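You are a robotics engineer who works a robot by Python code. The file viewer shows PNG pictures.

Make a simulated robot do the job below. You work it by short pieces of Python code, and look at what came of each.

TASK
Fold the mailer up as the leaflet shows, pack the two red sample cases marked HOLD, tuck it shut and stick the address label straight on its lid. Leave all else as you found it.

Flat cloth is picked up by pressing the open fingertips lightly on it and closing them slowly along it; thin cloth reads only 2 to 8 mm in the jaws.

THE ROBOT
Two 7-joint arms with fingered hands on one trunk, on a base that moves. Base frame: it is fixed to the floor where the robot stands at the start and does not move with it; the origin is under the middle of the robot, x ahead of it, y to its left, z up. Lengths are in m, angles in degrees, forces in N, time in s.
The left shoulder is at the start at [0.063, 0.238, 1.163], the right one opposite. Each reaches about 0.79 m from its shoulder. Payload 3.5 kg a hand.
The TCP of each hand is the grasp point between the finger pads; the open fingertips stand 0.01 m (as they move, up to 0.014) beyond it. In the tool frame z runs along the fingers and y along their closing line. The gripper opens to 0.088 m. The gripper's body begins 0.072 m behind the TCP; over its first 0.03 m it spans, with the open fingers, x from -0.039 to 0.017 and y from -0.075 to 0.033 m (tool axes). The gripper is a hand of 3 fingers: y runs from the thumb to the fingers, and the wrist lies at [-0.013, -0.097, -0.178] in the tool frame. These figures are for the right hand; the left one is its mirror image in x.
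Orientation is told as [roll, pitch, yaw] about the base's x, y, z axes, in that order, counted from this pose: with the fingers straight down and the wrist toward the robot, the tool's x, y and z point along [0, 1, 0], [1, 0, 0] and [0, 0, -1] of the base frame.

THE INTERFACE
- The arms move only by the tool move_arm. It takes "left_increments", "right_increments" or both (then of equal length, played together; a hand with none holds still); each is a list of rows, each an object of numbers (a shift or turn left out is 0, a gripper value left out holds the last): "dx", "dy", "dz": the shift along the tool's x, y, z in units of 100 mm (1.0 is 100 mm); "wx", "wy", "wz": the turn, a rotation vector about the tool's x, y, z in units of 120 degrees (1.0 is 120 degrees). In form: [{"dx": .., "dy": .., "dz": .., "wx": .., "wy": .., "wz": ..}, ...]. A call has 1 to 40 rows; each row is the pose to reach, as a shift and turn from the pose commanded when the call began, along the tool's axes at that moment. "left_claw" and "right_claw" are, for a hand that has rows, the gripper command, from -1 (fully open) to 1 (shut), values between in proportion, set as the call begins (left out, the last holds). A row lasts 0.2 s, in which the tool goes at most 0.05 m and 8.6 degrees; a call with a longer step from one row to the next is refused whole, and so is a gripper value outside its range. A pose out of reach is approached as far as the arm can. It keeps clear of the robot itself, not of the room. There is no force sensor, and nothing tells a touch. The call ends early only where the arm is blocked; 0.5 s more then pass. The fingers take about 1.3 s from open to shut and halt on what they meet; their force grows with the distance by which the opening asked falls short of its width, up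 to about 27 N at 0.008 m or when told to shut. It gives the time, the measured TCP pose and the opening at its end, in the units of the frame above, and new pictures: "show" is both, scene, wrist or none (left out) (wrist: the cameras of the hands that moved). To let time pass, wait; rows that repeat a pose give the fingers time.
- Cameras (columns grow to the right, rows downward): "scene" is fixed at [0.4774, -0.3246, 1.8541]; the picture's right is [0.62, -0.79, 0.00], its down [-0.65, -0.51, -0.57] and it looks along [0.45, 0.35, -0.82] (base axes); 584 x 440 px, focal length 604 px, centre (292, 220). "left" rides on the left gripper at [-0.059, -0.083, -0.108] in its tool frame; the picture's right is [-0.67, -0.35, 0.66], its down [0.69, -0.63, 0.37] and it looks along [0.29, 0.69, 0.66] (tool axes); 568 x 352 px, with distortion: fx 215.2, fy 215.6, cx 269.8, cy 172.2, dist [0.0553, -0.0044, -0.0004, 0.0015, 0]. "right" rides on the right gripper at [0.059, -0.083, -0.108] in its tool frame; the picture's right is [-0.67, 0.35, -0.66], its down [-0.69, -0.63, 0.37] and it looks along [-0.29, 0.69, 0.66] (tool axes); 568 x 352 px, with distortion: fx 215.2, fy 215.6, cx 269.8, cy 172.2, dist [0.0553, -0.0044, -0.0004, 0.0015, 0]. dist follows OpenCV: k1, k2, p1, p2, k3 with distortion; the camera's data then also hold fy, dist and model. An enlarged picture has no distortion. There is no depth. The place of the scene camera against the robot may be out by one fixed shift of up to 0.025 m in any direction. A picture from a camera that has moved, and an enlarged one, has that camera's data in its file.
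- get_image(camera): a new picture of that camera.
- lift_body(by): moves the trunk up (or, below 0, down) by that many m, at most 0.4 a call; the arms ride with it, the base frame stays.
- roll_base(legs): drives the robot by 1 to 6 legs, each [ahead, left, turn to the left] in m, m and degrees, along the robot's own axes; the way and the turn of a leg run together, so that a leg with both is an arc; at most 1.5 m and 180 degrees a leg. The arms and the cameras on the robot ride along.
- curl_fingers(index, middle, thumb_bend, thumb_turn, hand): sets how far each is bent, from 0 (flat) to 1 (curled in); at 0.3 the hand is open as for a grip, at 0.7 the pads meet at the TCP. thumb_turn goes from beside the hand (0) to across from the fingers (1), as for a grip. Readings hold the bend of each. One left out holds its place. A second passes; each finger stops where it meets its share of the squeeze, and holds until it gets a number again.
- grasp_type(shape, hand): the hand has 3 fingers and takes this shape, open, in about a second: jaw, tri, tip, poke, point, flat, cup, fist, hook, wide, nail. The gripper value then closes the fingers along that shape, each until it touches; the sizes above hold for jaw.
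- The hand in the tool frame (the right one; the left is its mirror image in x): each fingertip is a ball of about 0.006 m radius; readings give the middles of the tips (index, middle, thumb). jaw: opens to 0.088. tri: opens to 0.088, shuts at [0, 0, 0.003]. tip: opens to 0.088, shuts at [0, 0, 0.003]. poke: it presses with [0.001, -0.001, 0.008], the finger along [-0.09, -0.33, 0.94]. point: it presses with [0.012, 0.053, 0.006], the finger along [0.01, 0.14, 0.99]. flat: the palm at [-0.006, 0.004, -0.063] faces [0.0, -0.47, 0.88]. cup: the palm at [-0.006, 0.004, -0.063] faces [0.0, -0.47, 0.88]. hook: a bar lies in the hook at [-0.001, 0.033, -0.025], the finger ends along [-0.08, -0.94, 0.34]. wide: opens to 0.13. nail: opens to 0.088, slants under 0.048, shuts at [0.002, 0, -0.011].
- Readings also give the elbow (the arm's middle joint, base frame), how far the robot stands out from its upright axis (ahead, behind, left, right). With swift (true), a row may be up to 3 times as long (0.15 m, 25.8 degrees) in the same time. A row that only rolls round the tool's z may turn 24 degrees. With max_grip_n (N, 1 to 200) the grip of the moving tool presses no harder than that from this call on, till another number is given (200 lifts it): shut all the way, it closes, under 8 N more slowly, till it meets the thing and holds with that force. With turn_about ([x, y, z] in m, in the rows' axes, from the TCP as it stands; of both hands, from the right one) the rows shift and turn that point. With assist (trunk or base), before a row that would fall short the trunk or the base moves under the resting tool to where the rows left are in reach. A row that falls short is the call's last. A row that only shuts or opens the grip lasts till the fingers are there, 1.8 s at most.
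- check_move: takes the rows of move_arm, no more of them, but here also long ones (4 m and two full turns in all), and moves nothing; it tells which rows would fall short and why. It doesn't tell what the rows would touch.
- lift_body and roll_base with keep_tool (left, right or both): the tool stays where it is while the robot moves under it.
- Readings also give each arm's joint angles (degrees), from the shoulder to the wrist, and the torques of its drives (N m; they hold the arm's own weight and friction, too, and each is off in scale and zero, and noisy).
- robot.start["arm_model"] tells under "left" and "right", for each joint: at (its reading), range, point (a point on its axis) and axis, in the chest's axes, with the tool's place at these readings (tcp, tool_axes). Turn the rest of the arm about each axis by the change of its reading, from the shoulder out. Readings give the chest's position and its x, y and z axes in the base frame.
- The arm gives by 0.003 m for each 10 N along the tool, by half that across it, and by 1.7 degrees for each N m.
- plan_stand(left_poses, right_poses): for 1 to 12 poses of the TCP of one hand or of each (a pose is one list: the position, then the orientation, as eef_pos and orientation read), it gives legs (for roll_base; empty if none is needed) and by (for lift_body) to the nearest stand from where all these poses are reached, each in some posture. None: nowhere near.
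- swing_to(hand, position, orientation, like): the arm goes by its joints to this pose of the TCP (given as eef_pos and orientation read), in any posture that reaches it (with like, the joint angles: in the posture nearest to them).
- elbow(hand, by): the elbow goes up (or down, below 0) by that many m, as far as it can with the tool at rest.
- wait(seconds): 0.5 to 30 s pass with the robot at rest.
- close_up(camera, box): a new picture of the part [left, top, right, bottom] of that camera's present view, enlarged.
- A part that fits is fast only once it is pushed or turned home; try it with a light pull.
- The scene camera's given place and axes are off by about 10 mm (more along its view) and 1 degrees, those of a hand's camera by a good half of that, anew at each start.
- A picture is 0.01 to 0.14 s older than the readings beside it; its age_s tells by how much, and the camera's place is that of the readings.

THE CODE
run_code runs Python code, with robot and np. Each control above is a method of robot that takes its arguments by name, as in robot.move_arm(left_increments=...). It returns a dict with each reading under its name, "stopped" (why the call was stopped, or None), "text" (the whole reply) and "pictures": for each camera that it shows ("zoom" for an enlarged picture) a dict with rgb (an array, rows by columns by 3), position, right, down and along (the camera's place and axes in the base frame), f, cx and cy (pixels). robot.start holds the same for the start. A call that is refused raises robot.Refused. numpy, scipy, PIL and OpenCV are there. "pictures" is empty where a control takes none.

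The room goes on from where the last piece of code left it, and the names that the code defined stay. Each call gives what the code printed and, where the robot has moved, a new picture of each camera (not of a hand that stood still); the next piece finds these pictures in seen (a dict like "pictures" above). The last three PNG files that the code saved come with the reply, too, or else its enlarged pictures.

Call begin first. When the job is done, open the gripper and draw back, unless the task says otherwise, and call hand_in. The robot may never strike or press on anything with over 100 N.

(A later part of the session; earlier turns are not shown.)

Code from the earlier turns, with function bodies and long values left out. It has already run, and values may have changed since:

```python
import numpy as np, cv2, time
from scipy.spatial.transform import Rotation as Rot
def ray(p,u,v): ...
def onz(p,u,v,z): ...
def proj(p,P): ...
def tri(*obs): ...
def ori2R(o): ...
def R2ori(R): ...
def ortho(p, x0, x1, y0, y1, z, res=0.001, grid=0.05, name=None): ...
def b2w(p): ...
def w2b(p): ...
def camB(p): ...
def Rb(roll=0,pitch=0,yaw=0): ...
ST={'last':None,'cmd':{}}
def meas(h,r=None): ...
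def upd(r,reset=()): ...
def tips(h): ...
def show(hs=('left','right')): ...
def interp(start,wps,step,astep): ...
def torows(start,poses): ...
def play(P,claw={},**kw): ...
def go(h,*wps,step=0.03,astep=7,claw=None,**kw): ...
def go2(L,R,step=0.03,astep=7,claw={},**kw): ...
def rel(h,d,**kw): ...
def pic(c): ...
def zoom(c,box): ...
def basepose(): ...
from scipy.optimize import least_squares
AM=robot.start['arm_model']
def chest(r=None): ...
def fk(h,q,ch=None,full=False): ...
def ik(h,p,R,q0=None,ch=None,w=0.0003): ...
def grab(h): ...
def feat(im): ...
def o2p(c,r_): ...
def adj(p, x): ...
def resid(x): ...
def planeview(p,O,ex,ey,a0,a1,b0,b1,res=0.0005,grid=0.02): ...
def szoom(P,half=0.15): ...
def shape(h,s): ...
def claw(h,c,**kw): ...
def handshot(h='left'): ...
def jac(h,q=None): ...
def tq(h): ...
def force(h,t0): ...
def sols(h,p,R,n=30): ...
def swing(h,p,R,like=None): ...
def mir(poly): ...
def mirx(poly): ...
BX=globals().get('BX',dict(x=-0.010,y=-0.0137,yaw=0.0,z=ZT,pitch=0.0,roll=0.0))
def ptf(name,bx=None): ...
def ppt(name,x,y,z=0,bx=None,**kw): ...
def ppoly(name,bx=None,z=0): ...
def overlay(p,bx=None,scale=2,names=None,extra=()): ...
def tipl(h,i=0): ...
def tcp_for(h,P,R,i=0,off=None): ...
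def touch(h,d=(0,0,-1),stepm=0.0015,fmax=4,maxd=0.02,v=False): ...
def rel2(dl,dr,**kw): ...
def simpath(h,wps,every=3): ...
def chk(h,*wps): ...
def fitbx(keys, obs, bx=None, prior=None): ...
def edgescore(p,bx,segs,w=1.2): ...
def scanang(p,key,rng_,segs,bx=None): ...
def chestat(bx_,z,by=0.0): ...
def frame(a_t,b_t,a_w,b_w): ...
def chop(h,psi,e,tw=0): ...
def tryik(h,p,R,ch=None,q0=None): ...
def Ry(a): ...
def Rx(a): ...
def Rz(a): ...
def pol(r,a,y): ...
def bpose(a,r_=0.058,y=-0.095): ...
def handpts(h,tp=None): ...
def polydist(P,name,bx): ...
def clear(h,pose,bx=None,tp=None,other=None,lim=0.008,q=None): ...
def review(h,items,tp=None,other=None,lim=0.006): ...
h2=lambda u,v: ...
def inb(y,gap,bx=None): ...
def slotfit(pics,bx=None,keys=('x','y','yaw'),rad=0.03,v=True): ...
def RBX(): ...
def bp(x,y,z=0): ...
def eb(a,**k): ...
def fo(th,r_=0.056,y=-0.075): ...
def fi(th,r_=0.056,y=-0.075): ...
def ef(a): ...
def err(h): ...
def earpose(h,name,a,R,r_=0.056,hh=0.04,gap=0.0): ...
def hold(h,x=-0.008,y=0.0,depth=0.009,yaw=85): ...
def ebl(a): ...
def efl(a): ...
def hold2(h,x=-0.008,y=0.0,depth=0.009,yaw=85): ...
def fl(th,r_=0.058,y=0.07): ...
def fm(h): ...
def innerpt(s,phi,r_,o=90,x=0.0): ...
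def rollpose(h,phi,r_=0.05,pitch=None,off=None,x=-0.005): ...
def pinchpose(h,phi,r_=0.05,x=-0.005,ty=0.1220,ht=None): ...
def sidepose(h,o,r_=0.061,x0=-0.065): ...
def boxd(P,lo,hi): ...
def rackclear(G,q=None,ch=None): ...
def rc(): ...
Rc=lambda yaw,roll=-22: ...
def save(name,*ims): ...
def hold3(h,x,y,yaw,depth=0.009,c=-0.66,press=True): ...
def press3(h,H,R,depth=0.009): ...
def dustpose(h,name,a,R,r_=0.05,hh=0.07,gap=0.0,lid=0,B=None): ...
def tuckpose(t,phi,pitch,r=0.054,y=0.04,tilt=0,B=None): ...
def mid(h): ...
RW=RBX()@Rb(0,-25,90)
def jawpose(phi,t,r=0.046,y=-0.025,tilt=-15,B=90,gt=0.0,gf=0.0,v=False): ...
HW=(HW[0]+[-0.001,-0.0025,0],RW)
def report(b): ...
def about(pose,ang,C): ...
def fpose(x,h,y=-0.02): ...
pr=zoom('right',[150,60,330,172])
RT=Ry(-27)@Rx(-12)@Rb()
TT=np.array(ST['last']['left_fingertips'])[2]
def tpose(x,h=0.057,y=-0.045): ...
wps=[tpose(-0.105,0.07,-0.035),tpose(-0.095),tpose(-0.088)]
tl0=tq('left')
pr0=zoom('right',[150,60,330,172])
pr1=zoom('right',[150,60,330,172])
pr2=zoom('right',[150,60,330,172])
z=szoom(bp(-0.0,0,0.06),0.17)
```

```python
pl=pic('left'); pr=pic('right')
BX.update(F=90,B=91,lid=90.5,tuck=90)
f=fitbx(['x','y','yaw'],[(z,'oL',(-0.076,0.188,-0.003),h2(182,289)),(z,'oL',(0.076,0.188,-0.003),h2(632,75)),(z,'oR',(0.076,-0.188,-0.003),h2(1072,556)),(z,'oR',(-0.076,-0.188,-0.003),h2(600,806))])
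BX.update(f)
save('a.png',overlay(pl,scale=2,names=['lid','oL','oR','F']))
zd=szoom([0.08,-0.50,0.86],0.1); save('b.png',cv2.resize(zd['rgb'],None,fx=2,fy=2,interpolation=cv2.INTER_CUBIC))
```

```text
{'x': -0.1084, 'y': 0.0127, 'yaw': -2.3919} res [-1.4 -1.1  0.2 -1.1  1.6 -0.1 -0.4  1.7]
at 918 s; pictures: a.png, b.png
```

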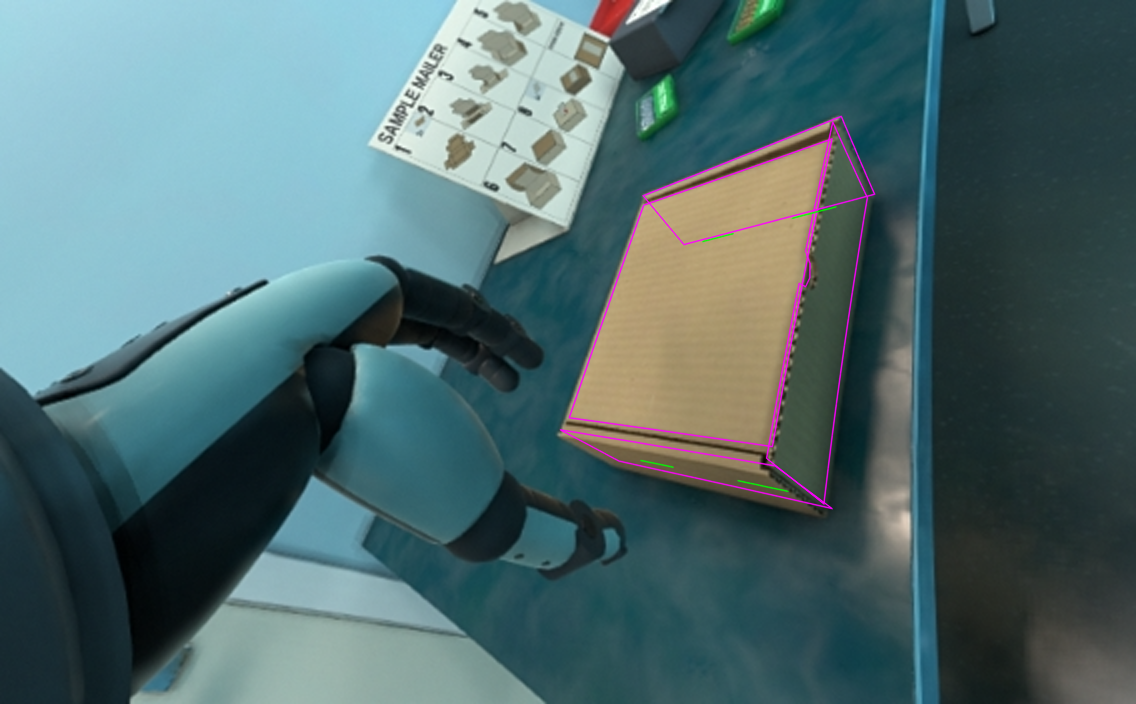

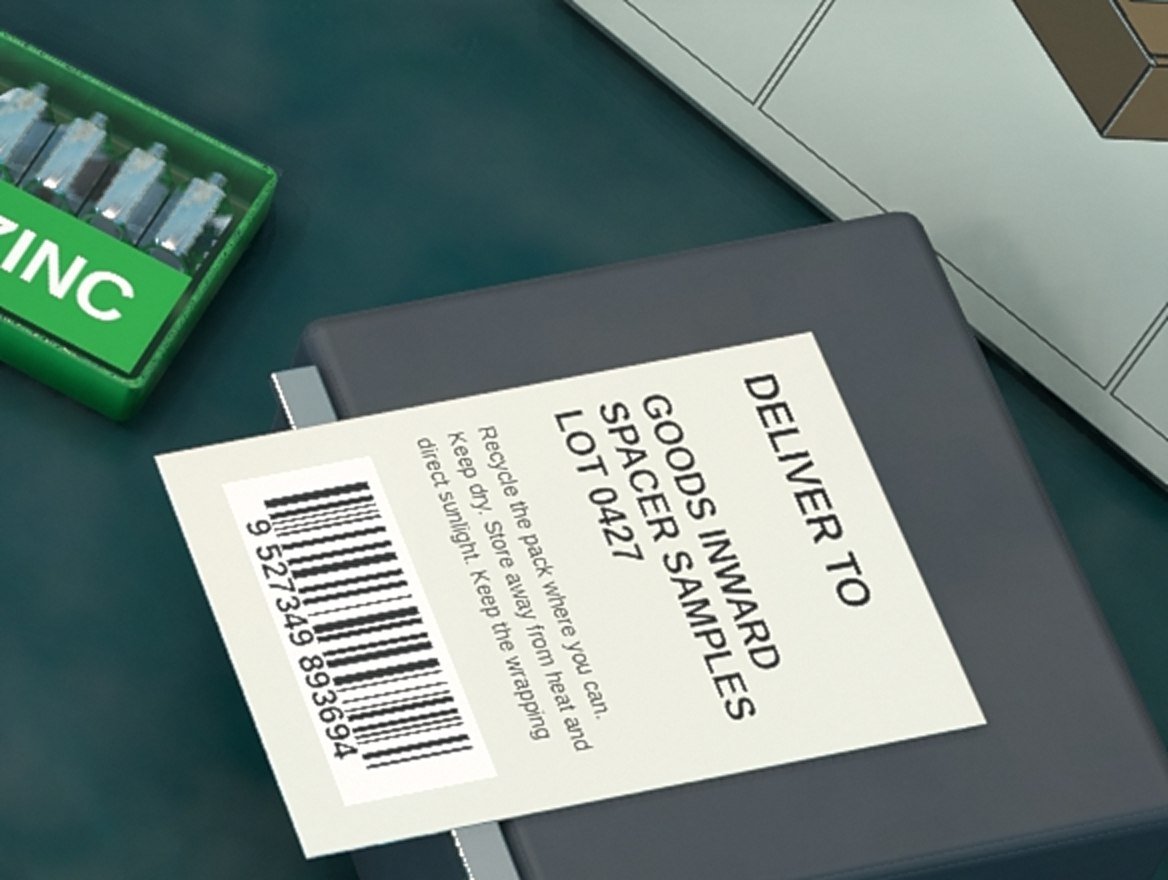

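```python
wps=[(np.array([-0.14,-0.36,1.0]),Rb(0,-10,10)),(np.array([-0.10,-0.46,0.97]),Rb(0,-20,-25))]
review('right',[(w,) for w in wps])
print(chk('right',*wps)[:100])
go('right',*wps)
pr=pic('right')
LC=np.array([onz(zd,*h2(*uv),0.875) for uv in((155,456),(307,858),(986,723),(811,332))]); print(LC)
uv=proj(pr,LC); print(uv)
```

```text
[11, 94, -20, 124, 65, -44, 57]  {}
 [7, 75, -14, 115, 38, -70, 91]  {}
every row is in reach
right fingertips at the last pose, as now bent (base frame): [[0.997, -0.107, 
[[ 0.0131 -0.464   0.875 ]
 [-0.02   -0.5326  0.875 ]
 [ 0.0825 -0.5819  0.875 ]
 [ 0.1156 -0.5135  0.875 ]]
[[195.0546 173.1517]
 [239.1391 212.8877]
 [253.8252 173.0853]
 [222.9159 142.0312]]
at 921 s; pictures: scene, right
```

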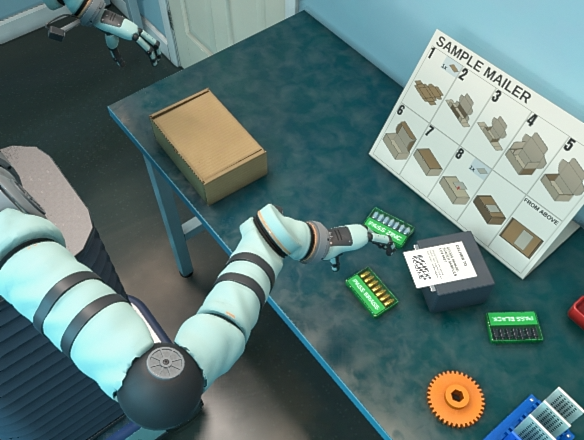

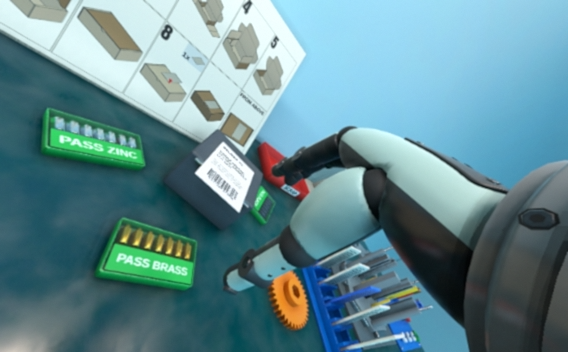

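```python
zr=zoom('right',[155,120,285,235]); save('a.png',cv2.resize(zr['rgb'],None,fx=2,fy=2,interpolation=cv2.INTER_CUBIC))
def quad(p,thr=None,seed=None,v=False):
    # sub-pixel corners of the white label
    im=p['rgb'].astype(np.float32); g=im.min(2)
    u,v_=proj(p,seed)[0]
    thr=thr or 0.72*np.percentile(g[max(0,int(v_)-20):int(v_)+20,max(0,int(u)-20):int(u)+20],85)
    m=(g>thr).astype(np.uint8); m=cv2.morphologyEx(m,cv2.MORPH_OPEN,np.ones((3,3),np.uint8))
    cs,_=cv2.findContours(m,cv2.RETR_EXTERNAL,cv2.CHAIN_APPROX_NONE)
    c=max(cs,key=lambda c:cv2.pointPolygonTest(c,(float(u),float(v_)),True))
    for e in np.linspace(0.01,0.1,10):
        q=cv2.approxPolyDP(cv2.convexHull(c),e*cv2.arcLength(c,True),True)[:,0].astype(float)
        if len(q)==4: break
    return q
def refine(p,q,w=5):
    g=cv2.GaussianBlur(p['rgb'].astype(np.float32).mean(2),(0,0),0.8); L=[]; cen=q.mean(0)
    for i in range(4):
        a,b=q[i],q[(i+1)%4]; d=(b-a)/np.linalg.norm(b-a); n=np.array([-d[1],d[0]]); n*=np.sign(n@((a+b)/2-cen)); P=[]
        for t in np.linspace(0.08,0.92,40):
            s=np.arange(-w,w+0.01,0.25); pts=a+(b-a)*t+s[:,None]*n
            val=cv2.remap(g,pts[None,:,0].astype(np.float32),pts[None,:,1].astype(np.float32),cv2.INTER_LINEAR)[0]
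            gr=-np.gradient(val); k=np.argmax(gr); ww=np.clip(gr-0.5*gr[k],0,None); ww[np.abs(s-s[k])>2]=0
            if ww.sum()>0: P.append((pts*ww[:,None]).sum(0)/ww.sum())
        l=cv2.fitLine(np.array(P,np.float32),cv2.DIST_HUBER,0.3,0.01,0.01).ravel(); L.append((l[2:],l[:2]))
    out=[]
    for i in range(4):
        (p1,d1),(p2,d2)=L[i-1],L[i]; t=np.linalg.solve(np.array([d1,-d2]).T,p2-p1); out.append(p1+d1*t[0])
    return np.array(out)
qs=refine(zd,np.array([h2(*uv) for uv in((155,456),(307,858),(986,723),(811,332))]))
qr=quad(zr,seed=LC.mean(0)); uv=proj(zr,LC); qr=np.array([qr[np.argmin(np.linalg.norm(qr-u,axis=1))] for u in uv]); qr=refine(zr,qr)
print(qs,qr)
LC=[]
for a,b_ in zip(qs,qr):
    X,res=tri((zd,*a),(zr,*b_)); LC.append(X); print(X,np.round(res,4))
LC=np.array(LC); print([round(float(np.linalg.norm(LC[i]-LC[(i+1)%4])),4) for i in range(4)])
d=(LC[2]+LC[3]-LC[0]-LC[1])/2; print('yaw',np.degrees(np.arctan2(d[1],d[0])),'slope',np.degrees(np.arcsin(d[2]/np.linalg.norm(d))))
```

```text
[[ 76.4283 227.5766]
 [152.4741 428.5042]
 [493.0733 361.2894]
 [405.3168 165.3944]] [[204.9358 161.1631]
 [340.4775 283.4837]
 [385.8895 160.5588]
 [291.0263  64.8538]]
[ 0.0133 -0.4635  0.8748] [0.0003 0.0003]
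[-0.0201 -0.5323  0.8751] [0.0001 0.0001]
[ 0.0828 -0.5818  0.8754] [0.0004 0.0004]
[ 0.116  -0.5131  0.8755] [0.0006 0.0006]
[0.0765, 0.1142, 0.0762, 0.114]
yaw -25.73485882053777 slope 0.26598631774323467
at 921 s; pictures: a.png
```

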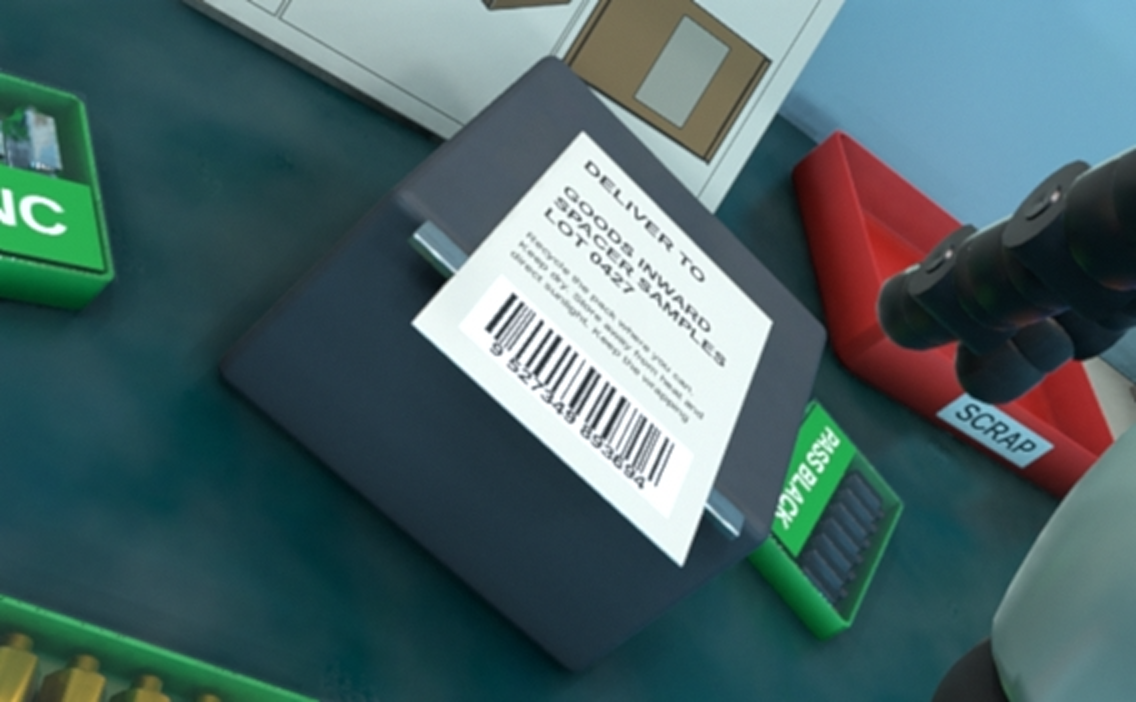

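```python
LY=-25.73; LD=Rz(LY)@[1,0,0]; LN=Rz(LY)@[0,1,0]; LF=(LC[0]+LC[1])/2
for nm,uv in(('bar',(272,373)),('bar2',(452,830)),('body',(305,325))): 
    P=onz(zd,*h2(*uv),0.873); print(nm,(P-LF)@LD,(P-LF)@LN)
X,res=tri((zd,*h2(272,373)),(zr,*h2(411,237))); print('bar corner',(X-LF)@LD,(X-LF)@LN,X[2],res)
claw('right',0.45); print(ST['last']['right_fingertips'])
def pickpose(pitch,back=0.0,depth=0.012,dz=0.0):
    R=Rz(LY)@Ry(pitch)@Rb(); P=LF+LD*(depth-back)+[0,0,dz]; return (P-R@np.array([-0.001,0,0.003]),R)
for pit in(-55,-62,-68):
    print(pit); review('right',[(pickpose(pit,0.06,dz=0.05),),(pickpose(pit,0.04),),(pickpose(pit),)],lim=0.04)
    print(chk('right',pickpose(pit,0.06,dz=0.05),pickpose(pit,0.04),pickpose(pit))[:100])
```

```text
bar 0.024795724697946473 0.050161724452879974
bar2 0.024796979893205406 -0.037577117302975444
body 0.03322372700434862 0.05800133155496664
bar corner 0.024761872860589836 0.05011365743798795 0.8731561485709826 [3.9280061999108934e-05, 3.928006199916264e-05]
[[0.0051, 0.0161, 0.0021], [-0.0089, 0.0169, 0.0034], [-0.0002, -0.0171, 0.0029]]
-55
 [15, 64, -39, 96, -30, -67, 136]  {}
 [19, 57, -43, 82, -39, -63, 143]  {}
 [26, 55, -45, 71, -42, -57, 146]  {}
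every row is in reach
right fingertips at the last pose, as now bent (base frame): [[1.066, -0.154, 
-62
 [15, 62, -41, 92, -39, -72, 145]  {}
 [20, 55, -46, 77, -47, -69, 153]  {'wrist>bench': 25, 'camera>bench': 31}
 [27, 52, -48, 65, -50, -64, 157]  {'wrist>bench': 25, 'camera>bench': 31}
every row is in reach
right fingertips at the last pose, as now bent (base frame): [[1.065, -0.153, 
-68
 [17, 60, -44, 87, -45, -77, 152]  {}
 [21, 52, -48, 71, -52, -75, 162]  {'flange>bench': 29, 'wrist>bench': 4, 'camera>bench': 15}
 [28, 49, -51, 58, -55, -70, 166]  {'flange>bench': 29, 'wrist>bench': 4, 'camera>bench': 15, 'forearm>bench': 35}
every row is in reach
right fingertips at the last pose, as now bent (base frame): [[1.064, -0.152,
at 923 s; pictures: scene, right
```

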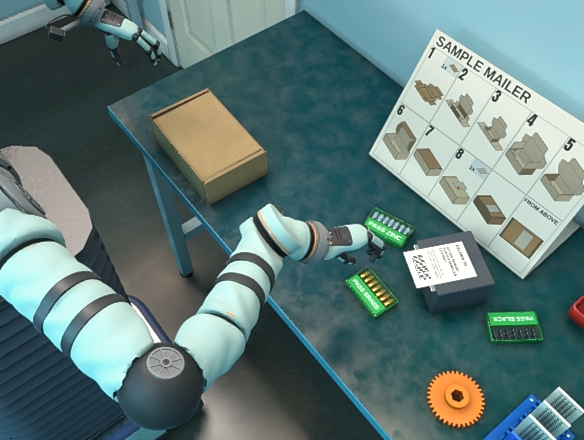

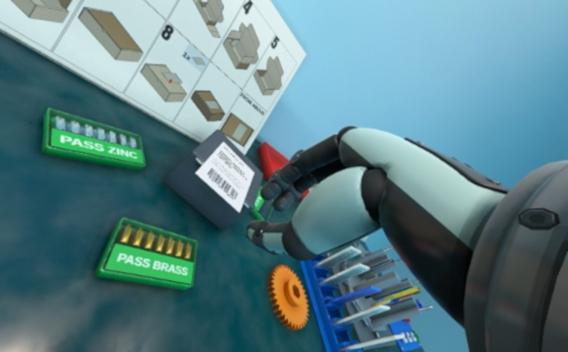

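```python
FLIP=Rz(180)
def upR(yaw,tilt=0,side=0): return Rz(yaw)@Ry(tilt)@Rz(side)@Ry(-90)@Rb()@FLIP
print(upR(0).round(2))
rg=np.array(AM['right']['range']); print(rg.T)
Ppick=LF+LD*0.012; Pplace=bp(-0.045,0,0.10)
rng=np.random.default_rng(0)
for nm,P,R in(('pick',Ppick,upR(LY)),('pick side20',Ppick,upR(LY,0,20)),('place',Pplace,upR(-2.4,15)),('place side20',Pplace,upR(-2.4,15,20))):
    print(nm)
    for q0 in([25,50,-45,70,-50,-30,-20],[25,50,-45,70,40,-40,-100],[25,30,-20,80,-90,-40,30],[25,50,-45,70,130,40,160]):
        tryik('right',P,R,q0=q0)
```

```text
[[ 0. -0.  1.]
 [-1. -0.  0.]
 [ 0. -1. -0.]]
[[ -66.  -23. -147.    2. -164. -164. -172.]
 [ 170.  147.  147.  144.  164.  164.  172.]]
pick
right e0.0000 [ 46.  67. -71.  79.  23. -46. -70.] elb [-0.38 -0.48  1.13] wr [-0.15 -0.41  0.97]
right e0.0000 [ 29.  57. -38.  78.  24. -50. -95.] elb [-0.41 -0.47  1.06] wr [-0.15 -0.41  0.97]
right e0.0257 [  55.   69.  -82.   76. -162.   40.   80.] elb [-0.36 -0.48  1.16] wr [-0.13 -0.43  1.  ]
right e0.0153 [  86.   57. -145.   78.  162.   41.  155.] elb [-0.29 -0.42  1.22] wr [-0.16 -0.43  0.96]
pick side20
right e0.0000 [ 58.  73. -97.  76. -13. -18. -47.] elb [-0.37 -0.49  1.17] wr [-0.17 -0.47  0.97]
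right e0.0000 [  31.   67.  -50.   75.   33.  -21. -118.] elb [-0.42 -0.49  1.1 ] wr [-0.17 -0.47  0.97]
right e0.0000 [  22.   59.  -30.   75. -149.   28.   25.] elb [-0.44 -0.48  1.06] wr [-0.17 -0.47  0.97]
right e0.0000 [ 59.  73. -98.  76. 156.  19. 126.] elb [-0.37 -0.49  1.17] wr [-0.17 -0.47  0.97]
place
right e0.0000 [  25.   -1.  -49.  106.   24. -122.  -84.] elb [-0.43 -0.2   0.93] wr [-0.3   0.03  1.04]
right e0.0000 [  43.   12.  -65.  107.   48. -127.  -56.] elb [-0.34 -0.25  0.98] wr [-0.3   0.03  1.04]
right e0.0000 [  16.   -9.  -43.  106.   10. -114. -100.] elb [-0.47 -0.16  0.92] wr [-0.3   0.03  1.04]
right e0.0000 [ 60.  18. -79. 107. 157. 121.  56.] elb [-0.28 -0.25  1.05] wr [-0.3   0.03  1.04]
place side20
right e0.0000 [ 53.  28. -75. 116.  45. -97. -70.] elb [-0.3  -0.32  1.04] wr [-0.3  -0.03  1.04]
right e0.0000 [  40.   23.  -62.  116.   41. -101.  -84.] elb [-0.35 -0.31  0.98] wr [-0.3  -0.03  1.04]
right e0.0000 [  37.   21.  -60.  116.   40. -102.  -86.] elb [-0.36 -0.3   0.98] wr [-0.3  -0.03  1.04]
right e0.0000 [ 45.  25. -68. 116. 162. 100.  41.] elb [-0.33 -0.31  1.01] wr [-0.3  -0.03  1.04]
at 923 s; pictures: none, as the robot has not moved
```

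```python
RP=upR(LY)
def pk(back,dz=0.0,depth=0.012,R=None):
    R=RP if R is None else R
    return (LF+LD*(depth-back)+[0,0,dz]-R@np.array([-0.001,0,0.003]),R)
tgt=pk(0.09,0.09)
q0=np.array(ST['last']['right_joint angles'],float)
q1=tryik('right',*tgt,q0=[20,65,-30,100,24,-60,-90]); print(q0)
JP=[fk('right',q0+(q1-q0)*t) for t in np.linspace(0,1,13)[1:]]
for p,R in JP:
    C,r,nm=handpts('right'); P=p+C@R.T; print(p.round(3),R2ori(R).round(0),'lowest %.3f'%(P[:,2]-r).min(),'xmax %.3f'%(P[:,0]+r).max())
print(chk('right',*JP)[:200])
```

```text
right e0.0000 [ 15.  71. -26. 113.  36. -74. -83.] elb [-0.48 -0.51  1.11] wr [-0.23 -0.37  1.06]
[ 18.1  88.2 -32.4 116.7  36.  -64.8 105.5]
[-0.105 -0.462  0.967] [-14. -19. -12.] lowest 0.953 xmax -0.071
[-0.108 -0.467  0.962] [-26. -14.  -1.] lowest 0.949 xmax -0.073
[-0.11  -0.472  0.959] [-37.  -8.  10.] lowest 0.949 xmax -0.074
[-0.11  -0.477  0.958] [-46.   0.  19.] lowest 0.947 xmax -0.074
[-0.109 -0.481  0.958] [-54.  10.  26.] lowest 0.944 xmax -0.075
[-0.107 -0.484  0.96 ] [-61.  20.  33.] lowest 0.943 xmax -0.075
[-0.103 -0.485  0.962] [-67.  31.  39.] lowest 0.938 xmax -0.075
[-0.099 -0.485  0.964] [-73.  42.  44.] lowest 0.935 xmax -0.075
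[-0.094 -0.482  0.966] [-78.  54.  49.] lowest 0.930 xmax -0.073
[-0.088 -0.478  0.967] [-83.  66.  53.] lowest 0.926 xmax -0.070
[-0.082 -0.472  0.966] [-88.  78.  58.] lowest 0.923 xmax -0.067
[-0.077 -0.464  0.965] [-159.   90.   -5.] lowest 0.922 xmax -0.064
every row is in reach
right fingertips at the last pose, as now bent (base frame): [[0.983, -0.099, 0.949], [0.992, -0.089, 0.948], [0.985, -0.095, 0.981]]
at 923 s; pictures: scene
```

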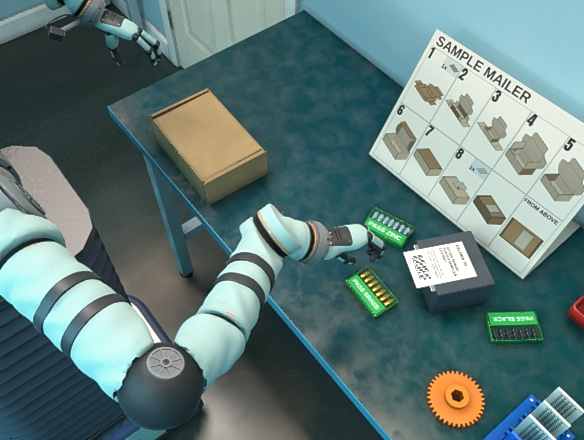

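```python
go('right',*JP[:-1],tgt,step=0.03,astep=8)
review('right',[(pk(0.04),),(pk(0.0),)],lim=0.05)
go('right',pk(0.05,0.03),pk(0.04),step=0.015); show(('right',))
pr=pic('right'); save('a.png',overlay(pr,scale=2,names=['lid'],extra=list(LC)+list(tips('right'))))
z=szoom(LF,0.12); save('b.png',overlay(z,scale=2,names=['lid'],extra=list(LC)+list(tips('right'))))
```

```text
[46, 72, -77, 90, 20, -53, -59]  {'index>bench': 33, 'indextip>bench': 38, 'middle>bench': 33, 'middletip>bench': 38, 'palm>bench': 48}
 [50, 68, -79, 79, 22, -46, -65]  {'index>bench': 33, 'indextip>bench': 38, 'middle>bench': 33, 'middletip>bench': 38, 'palm>bench': 48}
right p [-0.0316 -0.4861  0.8744] ori [119.8  89.8 -85.8] err mm [ 0.1 -0.7 -0.5] deg 0.2 w 0.0225 q [45.1, 72.1, -75.9, 91.4, 20.1, -53.9, -58.7] elb [-0.395 -0.498  1.146]
at 930 s; pictures: scene, right, a.png, b.png
```

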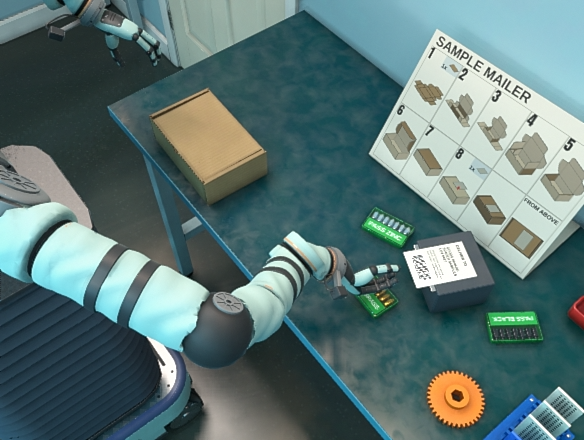

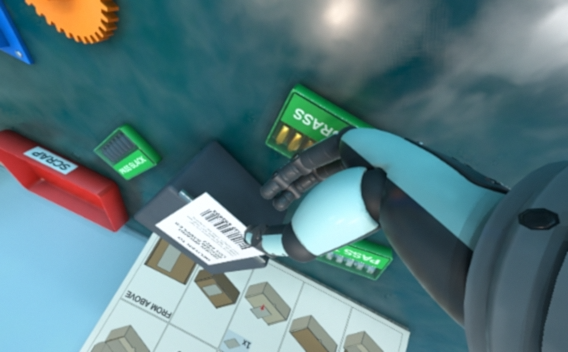

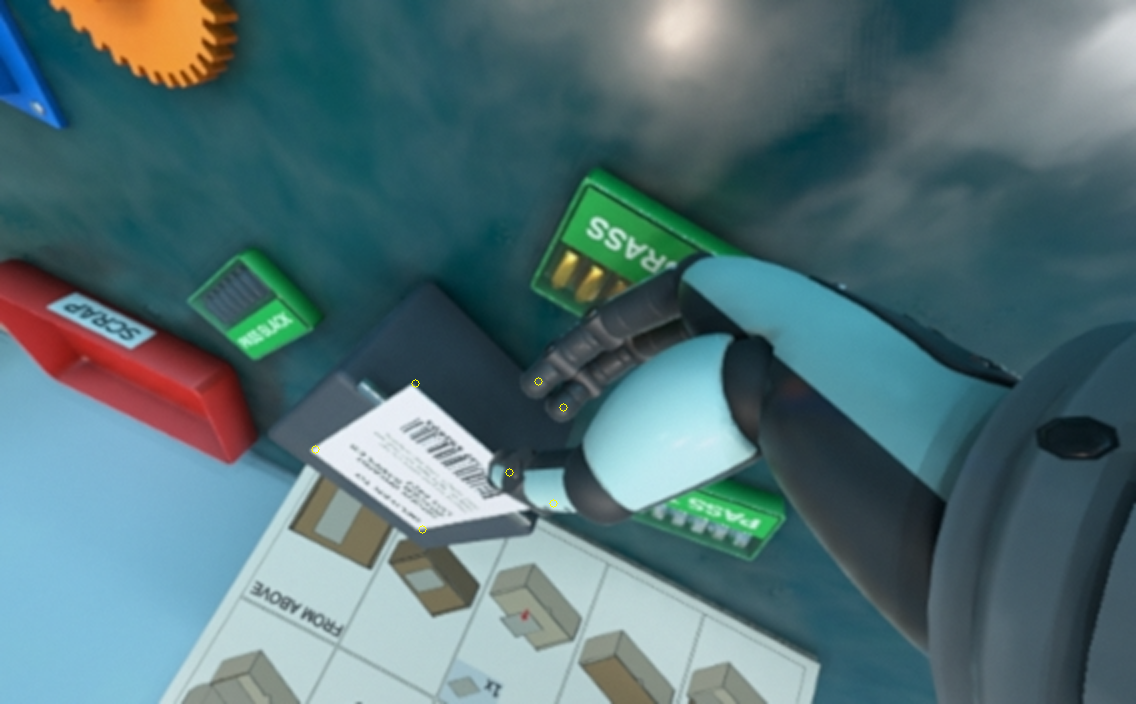

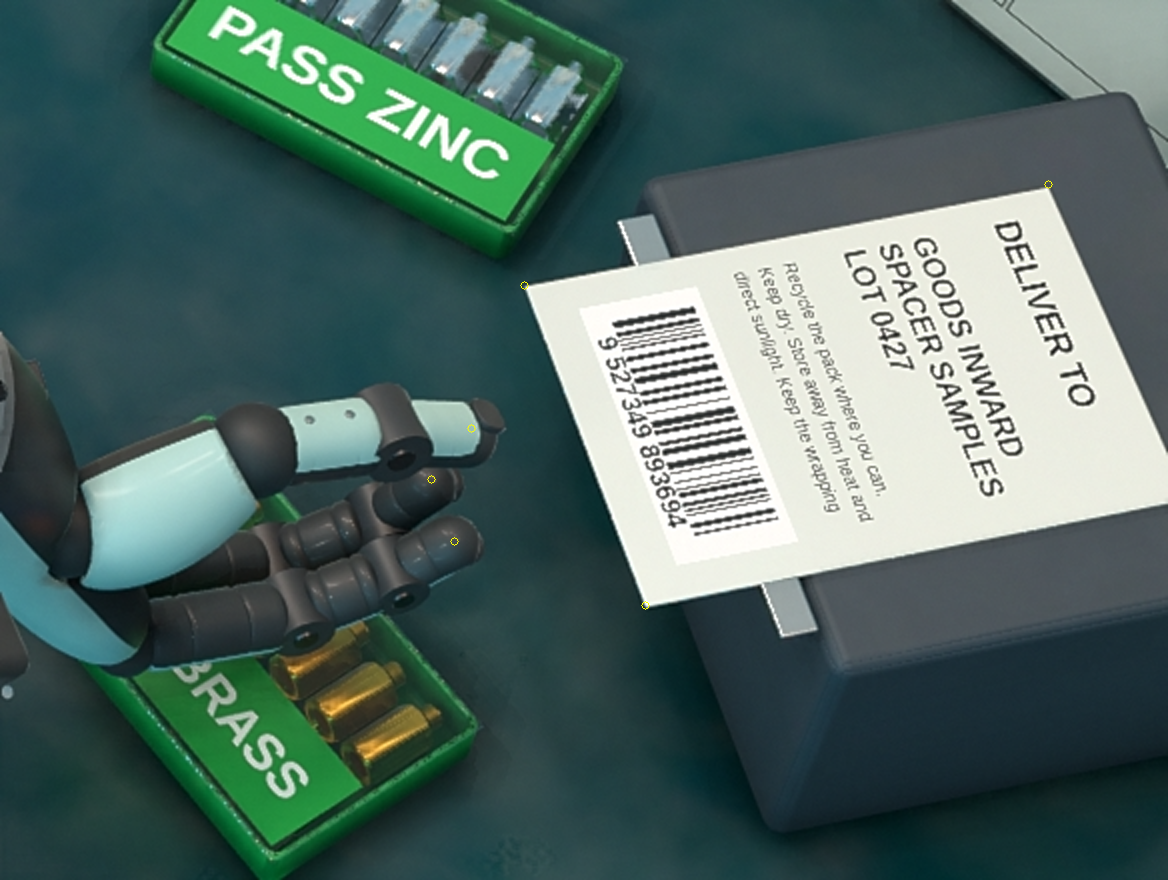

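```python
go('right',pk(0.0),step=0.008); show(('right',))
claw('right',0.8,max_grip_n=12); print(ST['last']['right_fingertips'],(tips('right')-LF)@np.array([LD,LN,[0,0,1]]).T)
z=szoom(LF+LD*0.03,0.1); save('a.png',overlay(z,scale=2,names=['lid'],extra=list(LC)+list(tips('right'))))
claw('right',1,max_grip_n=15); show(('right',)); print(ST['last']['right_fingertips'],(tips('right')-LF)@np.array([LD,LN,[0,0,1]]).T)
z=szoom(LF+LD*0.03,0.1); save('b.png',overlay(z,scale=2,names=['lid'],extra=list(LC)+list(tips('right'))))
zr=zoom('right',[150,150,330,290]); save('c.png',overlay(zr,scale=2,names=['lid'],extra=list(LC)+list(tips('right'))))
```

```text
right p [ 0.0055 -0.5037  0.8757] ori [  91.6   89.9 -114. ] err mm [ 1.2 -1.   0.8] deg 0.2 w 0.0225 q [50.4, 68.9, -79.3, 81.1, 22.4, -46.4, -63.7] elb [-0.374 -0.483  1.144]
[[0.0056, 0.006, 0.0023], [-0.0091, 0.0096, 0.003], [0.0007, -0.0073, 0.0011]] [[ 0.0124 -0.0072 -0.0052]
 [ 0.0131  0.0075 -0.0089]
 [ 0.0112 -0.0023  0.0081]]
right p [ 0.005  -0.5037  0.8757] ori [ 100.2   89.9 -105.7] err mm [ 0.7 -1.   0.8] deg 0.2 w 0.0 q [50.4, 68.9, -79.3, 81.1, 22.4, -46.5, -63.6] elb [-0.374 -0.483  1.144]
[[0.0042, 0.0034, 0.0031], [-0.0091, 0.0046, 0.0014], [-0.0004, -0.0046, 0.0019]] [[ 0.0132 -0.0058 -0.0026]
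 [ 0.0115  0.0075 -0.0039]
 [ 0.012  -0.0012  0.0054]]
at 933 s; pictures: scene, right, a.png, b.png, c.png
```

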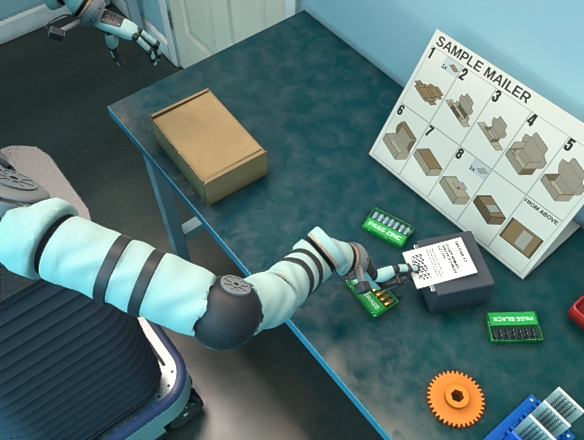

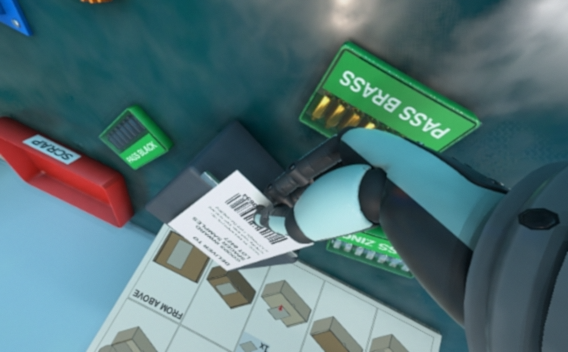

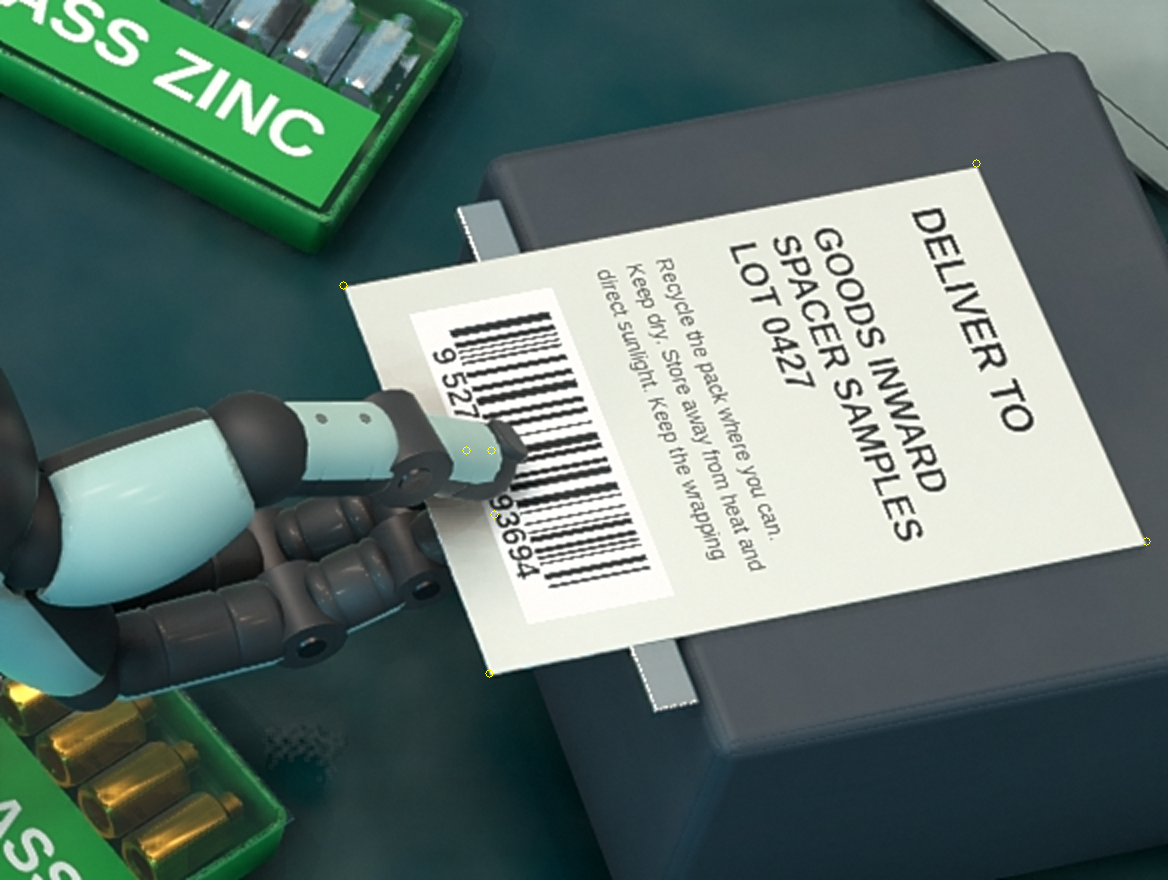

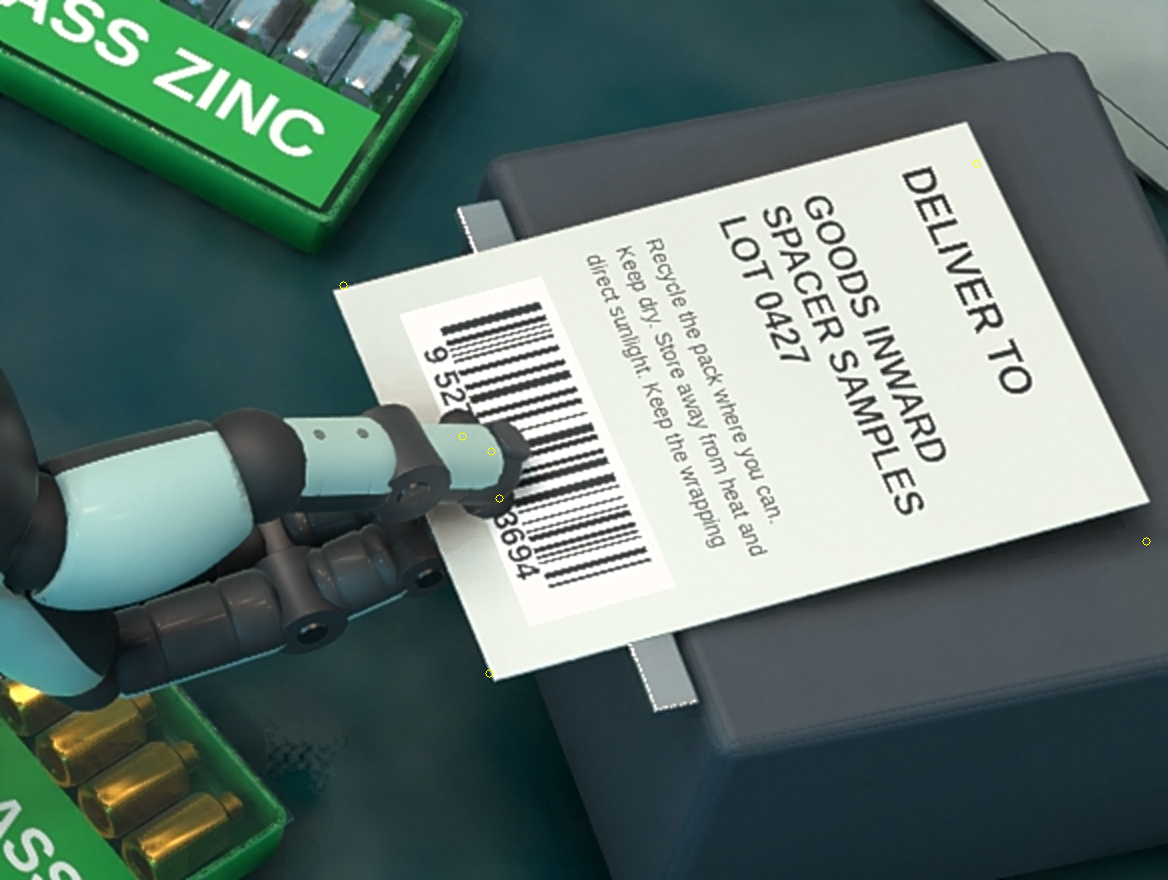

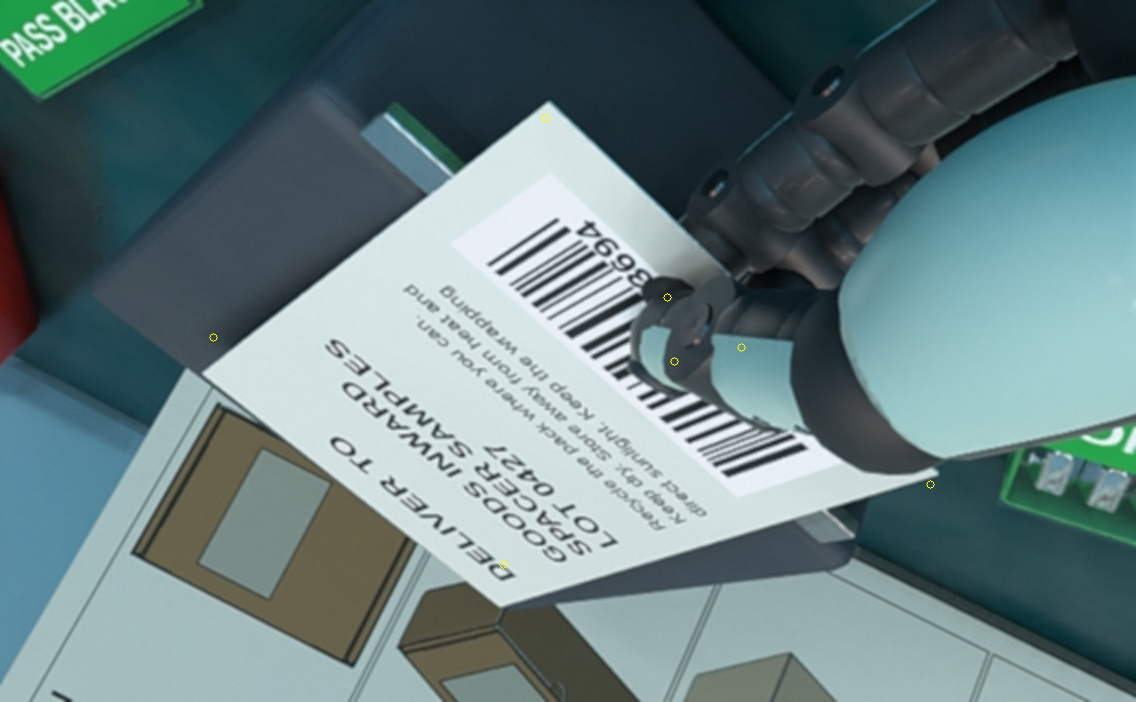

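```python
rel('right',-LD*0.01+[0,0,0.04],step=0.008)
LW,LL=0.0762,0.1142
LQ=np.array([[-LL/2,LW/2,0],[-LL/2,-LW/2,0],[LL/2,-LW/2,0],[LL/2,LW/2,0]])
def labfit(pics,c0,R0,v=True,w=9,skip=()):
    # fit label pose (centre, axes) to its edges in the pictures
    x=np.zeros(6)
    def pose(x): return c0+x[:3]*0.001,Rot.from_rotvec(np.radians(x[3:])).as_matrix()@R0
    for ww in(w,w*0.6,4,3):
        c,R=pose(x); obs=[]
        for p in pics:
            im=p['rgb'].astype(np.float32); g=cv2.GaussianBlur(im.min(2),(0,0),0.8); Q=LQ@R.T+c; uv=proj(p,Q); cen=uv.mean(0)
            for i in range(4):
                for t in np.linspace(0.04,0.96,30):
                    if i==0 and 0.2<t<0.8 and 'grip' in skip: continue
                    a=proj(p,Q[i]+(Q[(i+1)%4]-Q[i])*t)[0]; d=uv[(i+1)%4]-uv[i]; d/=np.linalg.norm(d); n=np.array([-d[1],d[0]]); n*=np.sign(n@(a-cen))
                    s=np.arange(-ww,ww+0.01,0.25); pts=a+s[:,None]*n
                    if pts.min()<1 or pts[:,0].max()>g.shape[1]-2 or pts[:,1].max()>g.shape[0]-2: continue
                    val=cv2.remap(g,pts[None,:,0].astype(np.float32),pts[None,:,1].astype(np.float32),cv2.INTER_LINEAR)[0]
                    gr=-np.gradient(val); k=np.argmax(gr)
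                    if gr[k]<3 or k<2 or k>len(s)-3 or val[max(0,k-8)]<150: continue
                    wv=np.clip(gr-0.5*gr[k],0,None); wv[np.abs(s-s[k])>2]=0
                    obs.append((p,LQ[i]+(LQ[(i+1)%4]-LQ[i])*t,(pts*wv[:,None]).sum(0)/wv.sum(),n))
        def f(x):
            c,R=pose(x); return np.r_[[(proj(p,R@l+c)[0]-u)@n for p,l,u,n in obs],x*0.01]
        s=least_squares(f,x,loss='soft_l1',f_scale=0.7); x=s.x
    c,R=pose(x)
    if v: print('label c',c.round(4),'rpy',Rot.from_matrix(R).as_euler('xyz',degrees=True).round(2),'n',len(obs),'med res %.2f'%np.median(np.abs(s.fun[:-6])))
    return c,R
def labdraw(p,c,R,scale=2,names=('lid',)):
    im=overlay(p,scale=scale,names=list(names)); Q=LQ@R.T+c
    for i in range(4):
        uv=(proj(p,Q[i]+(Q[(i+1)%4]-Q[i])*np.linspace(0,1,10)[:,None])+0.5)*scale-0.5
        cv2.polylines(im,[np.round(uv*8).astype(np.int32)],False,(255,60,0),1,cv2.LINE_AA,3)
    return im
Rl=Rz(LY+1)@Ry(-5.5); cl=tips('right')[2]+[0,0,-0.005]+Rl@[LL/2-0.012,0.001,0]
z=szoom(cl,0.1); zr=zoom('right',[150,150,330,290])
cl,Rl=labfit([z,zr],cl,Rl,w=16,skip=('grip',))
save('b.png',labdraw(z,cl,Rl)); save('c.png',labdraw(zr,cl,Rl))
p,R=meas('right'); LT=(R.T@(cl-p),R.T@Rl); print(LT)
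```

```text
label c [ 0.038  -0.5159  0.9207] rpy [ -0.47  -7.94 -24.14] n 196 med res 0.50
(array([-0.0039, -0.0057,  0.0467]), array([[-0.0251, -0.9997, -0.0029],
       [-0.1383,  0.0064, -0.9904],
       [ 0.9901, -0.0244, -0.1384]]))
at 935 s; pictures: scene, right, b.png, c.png
```

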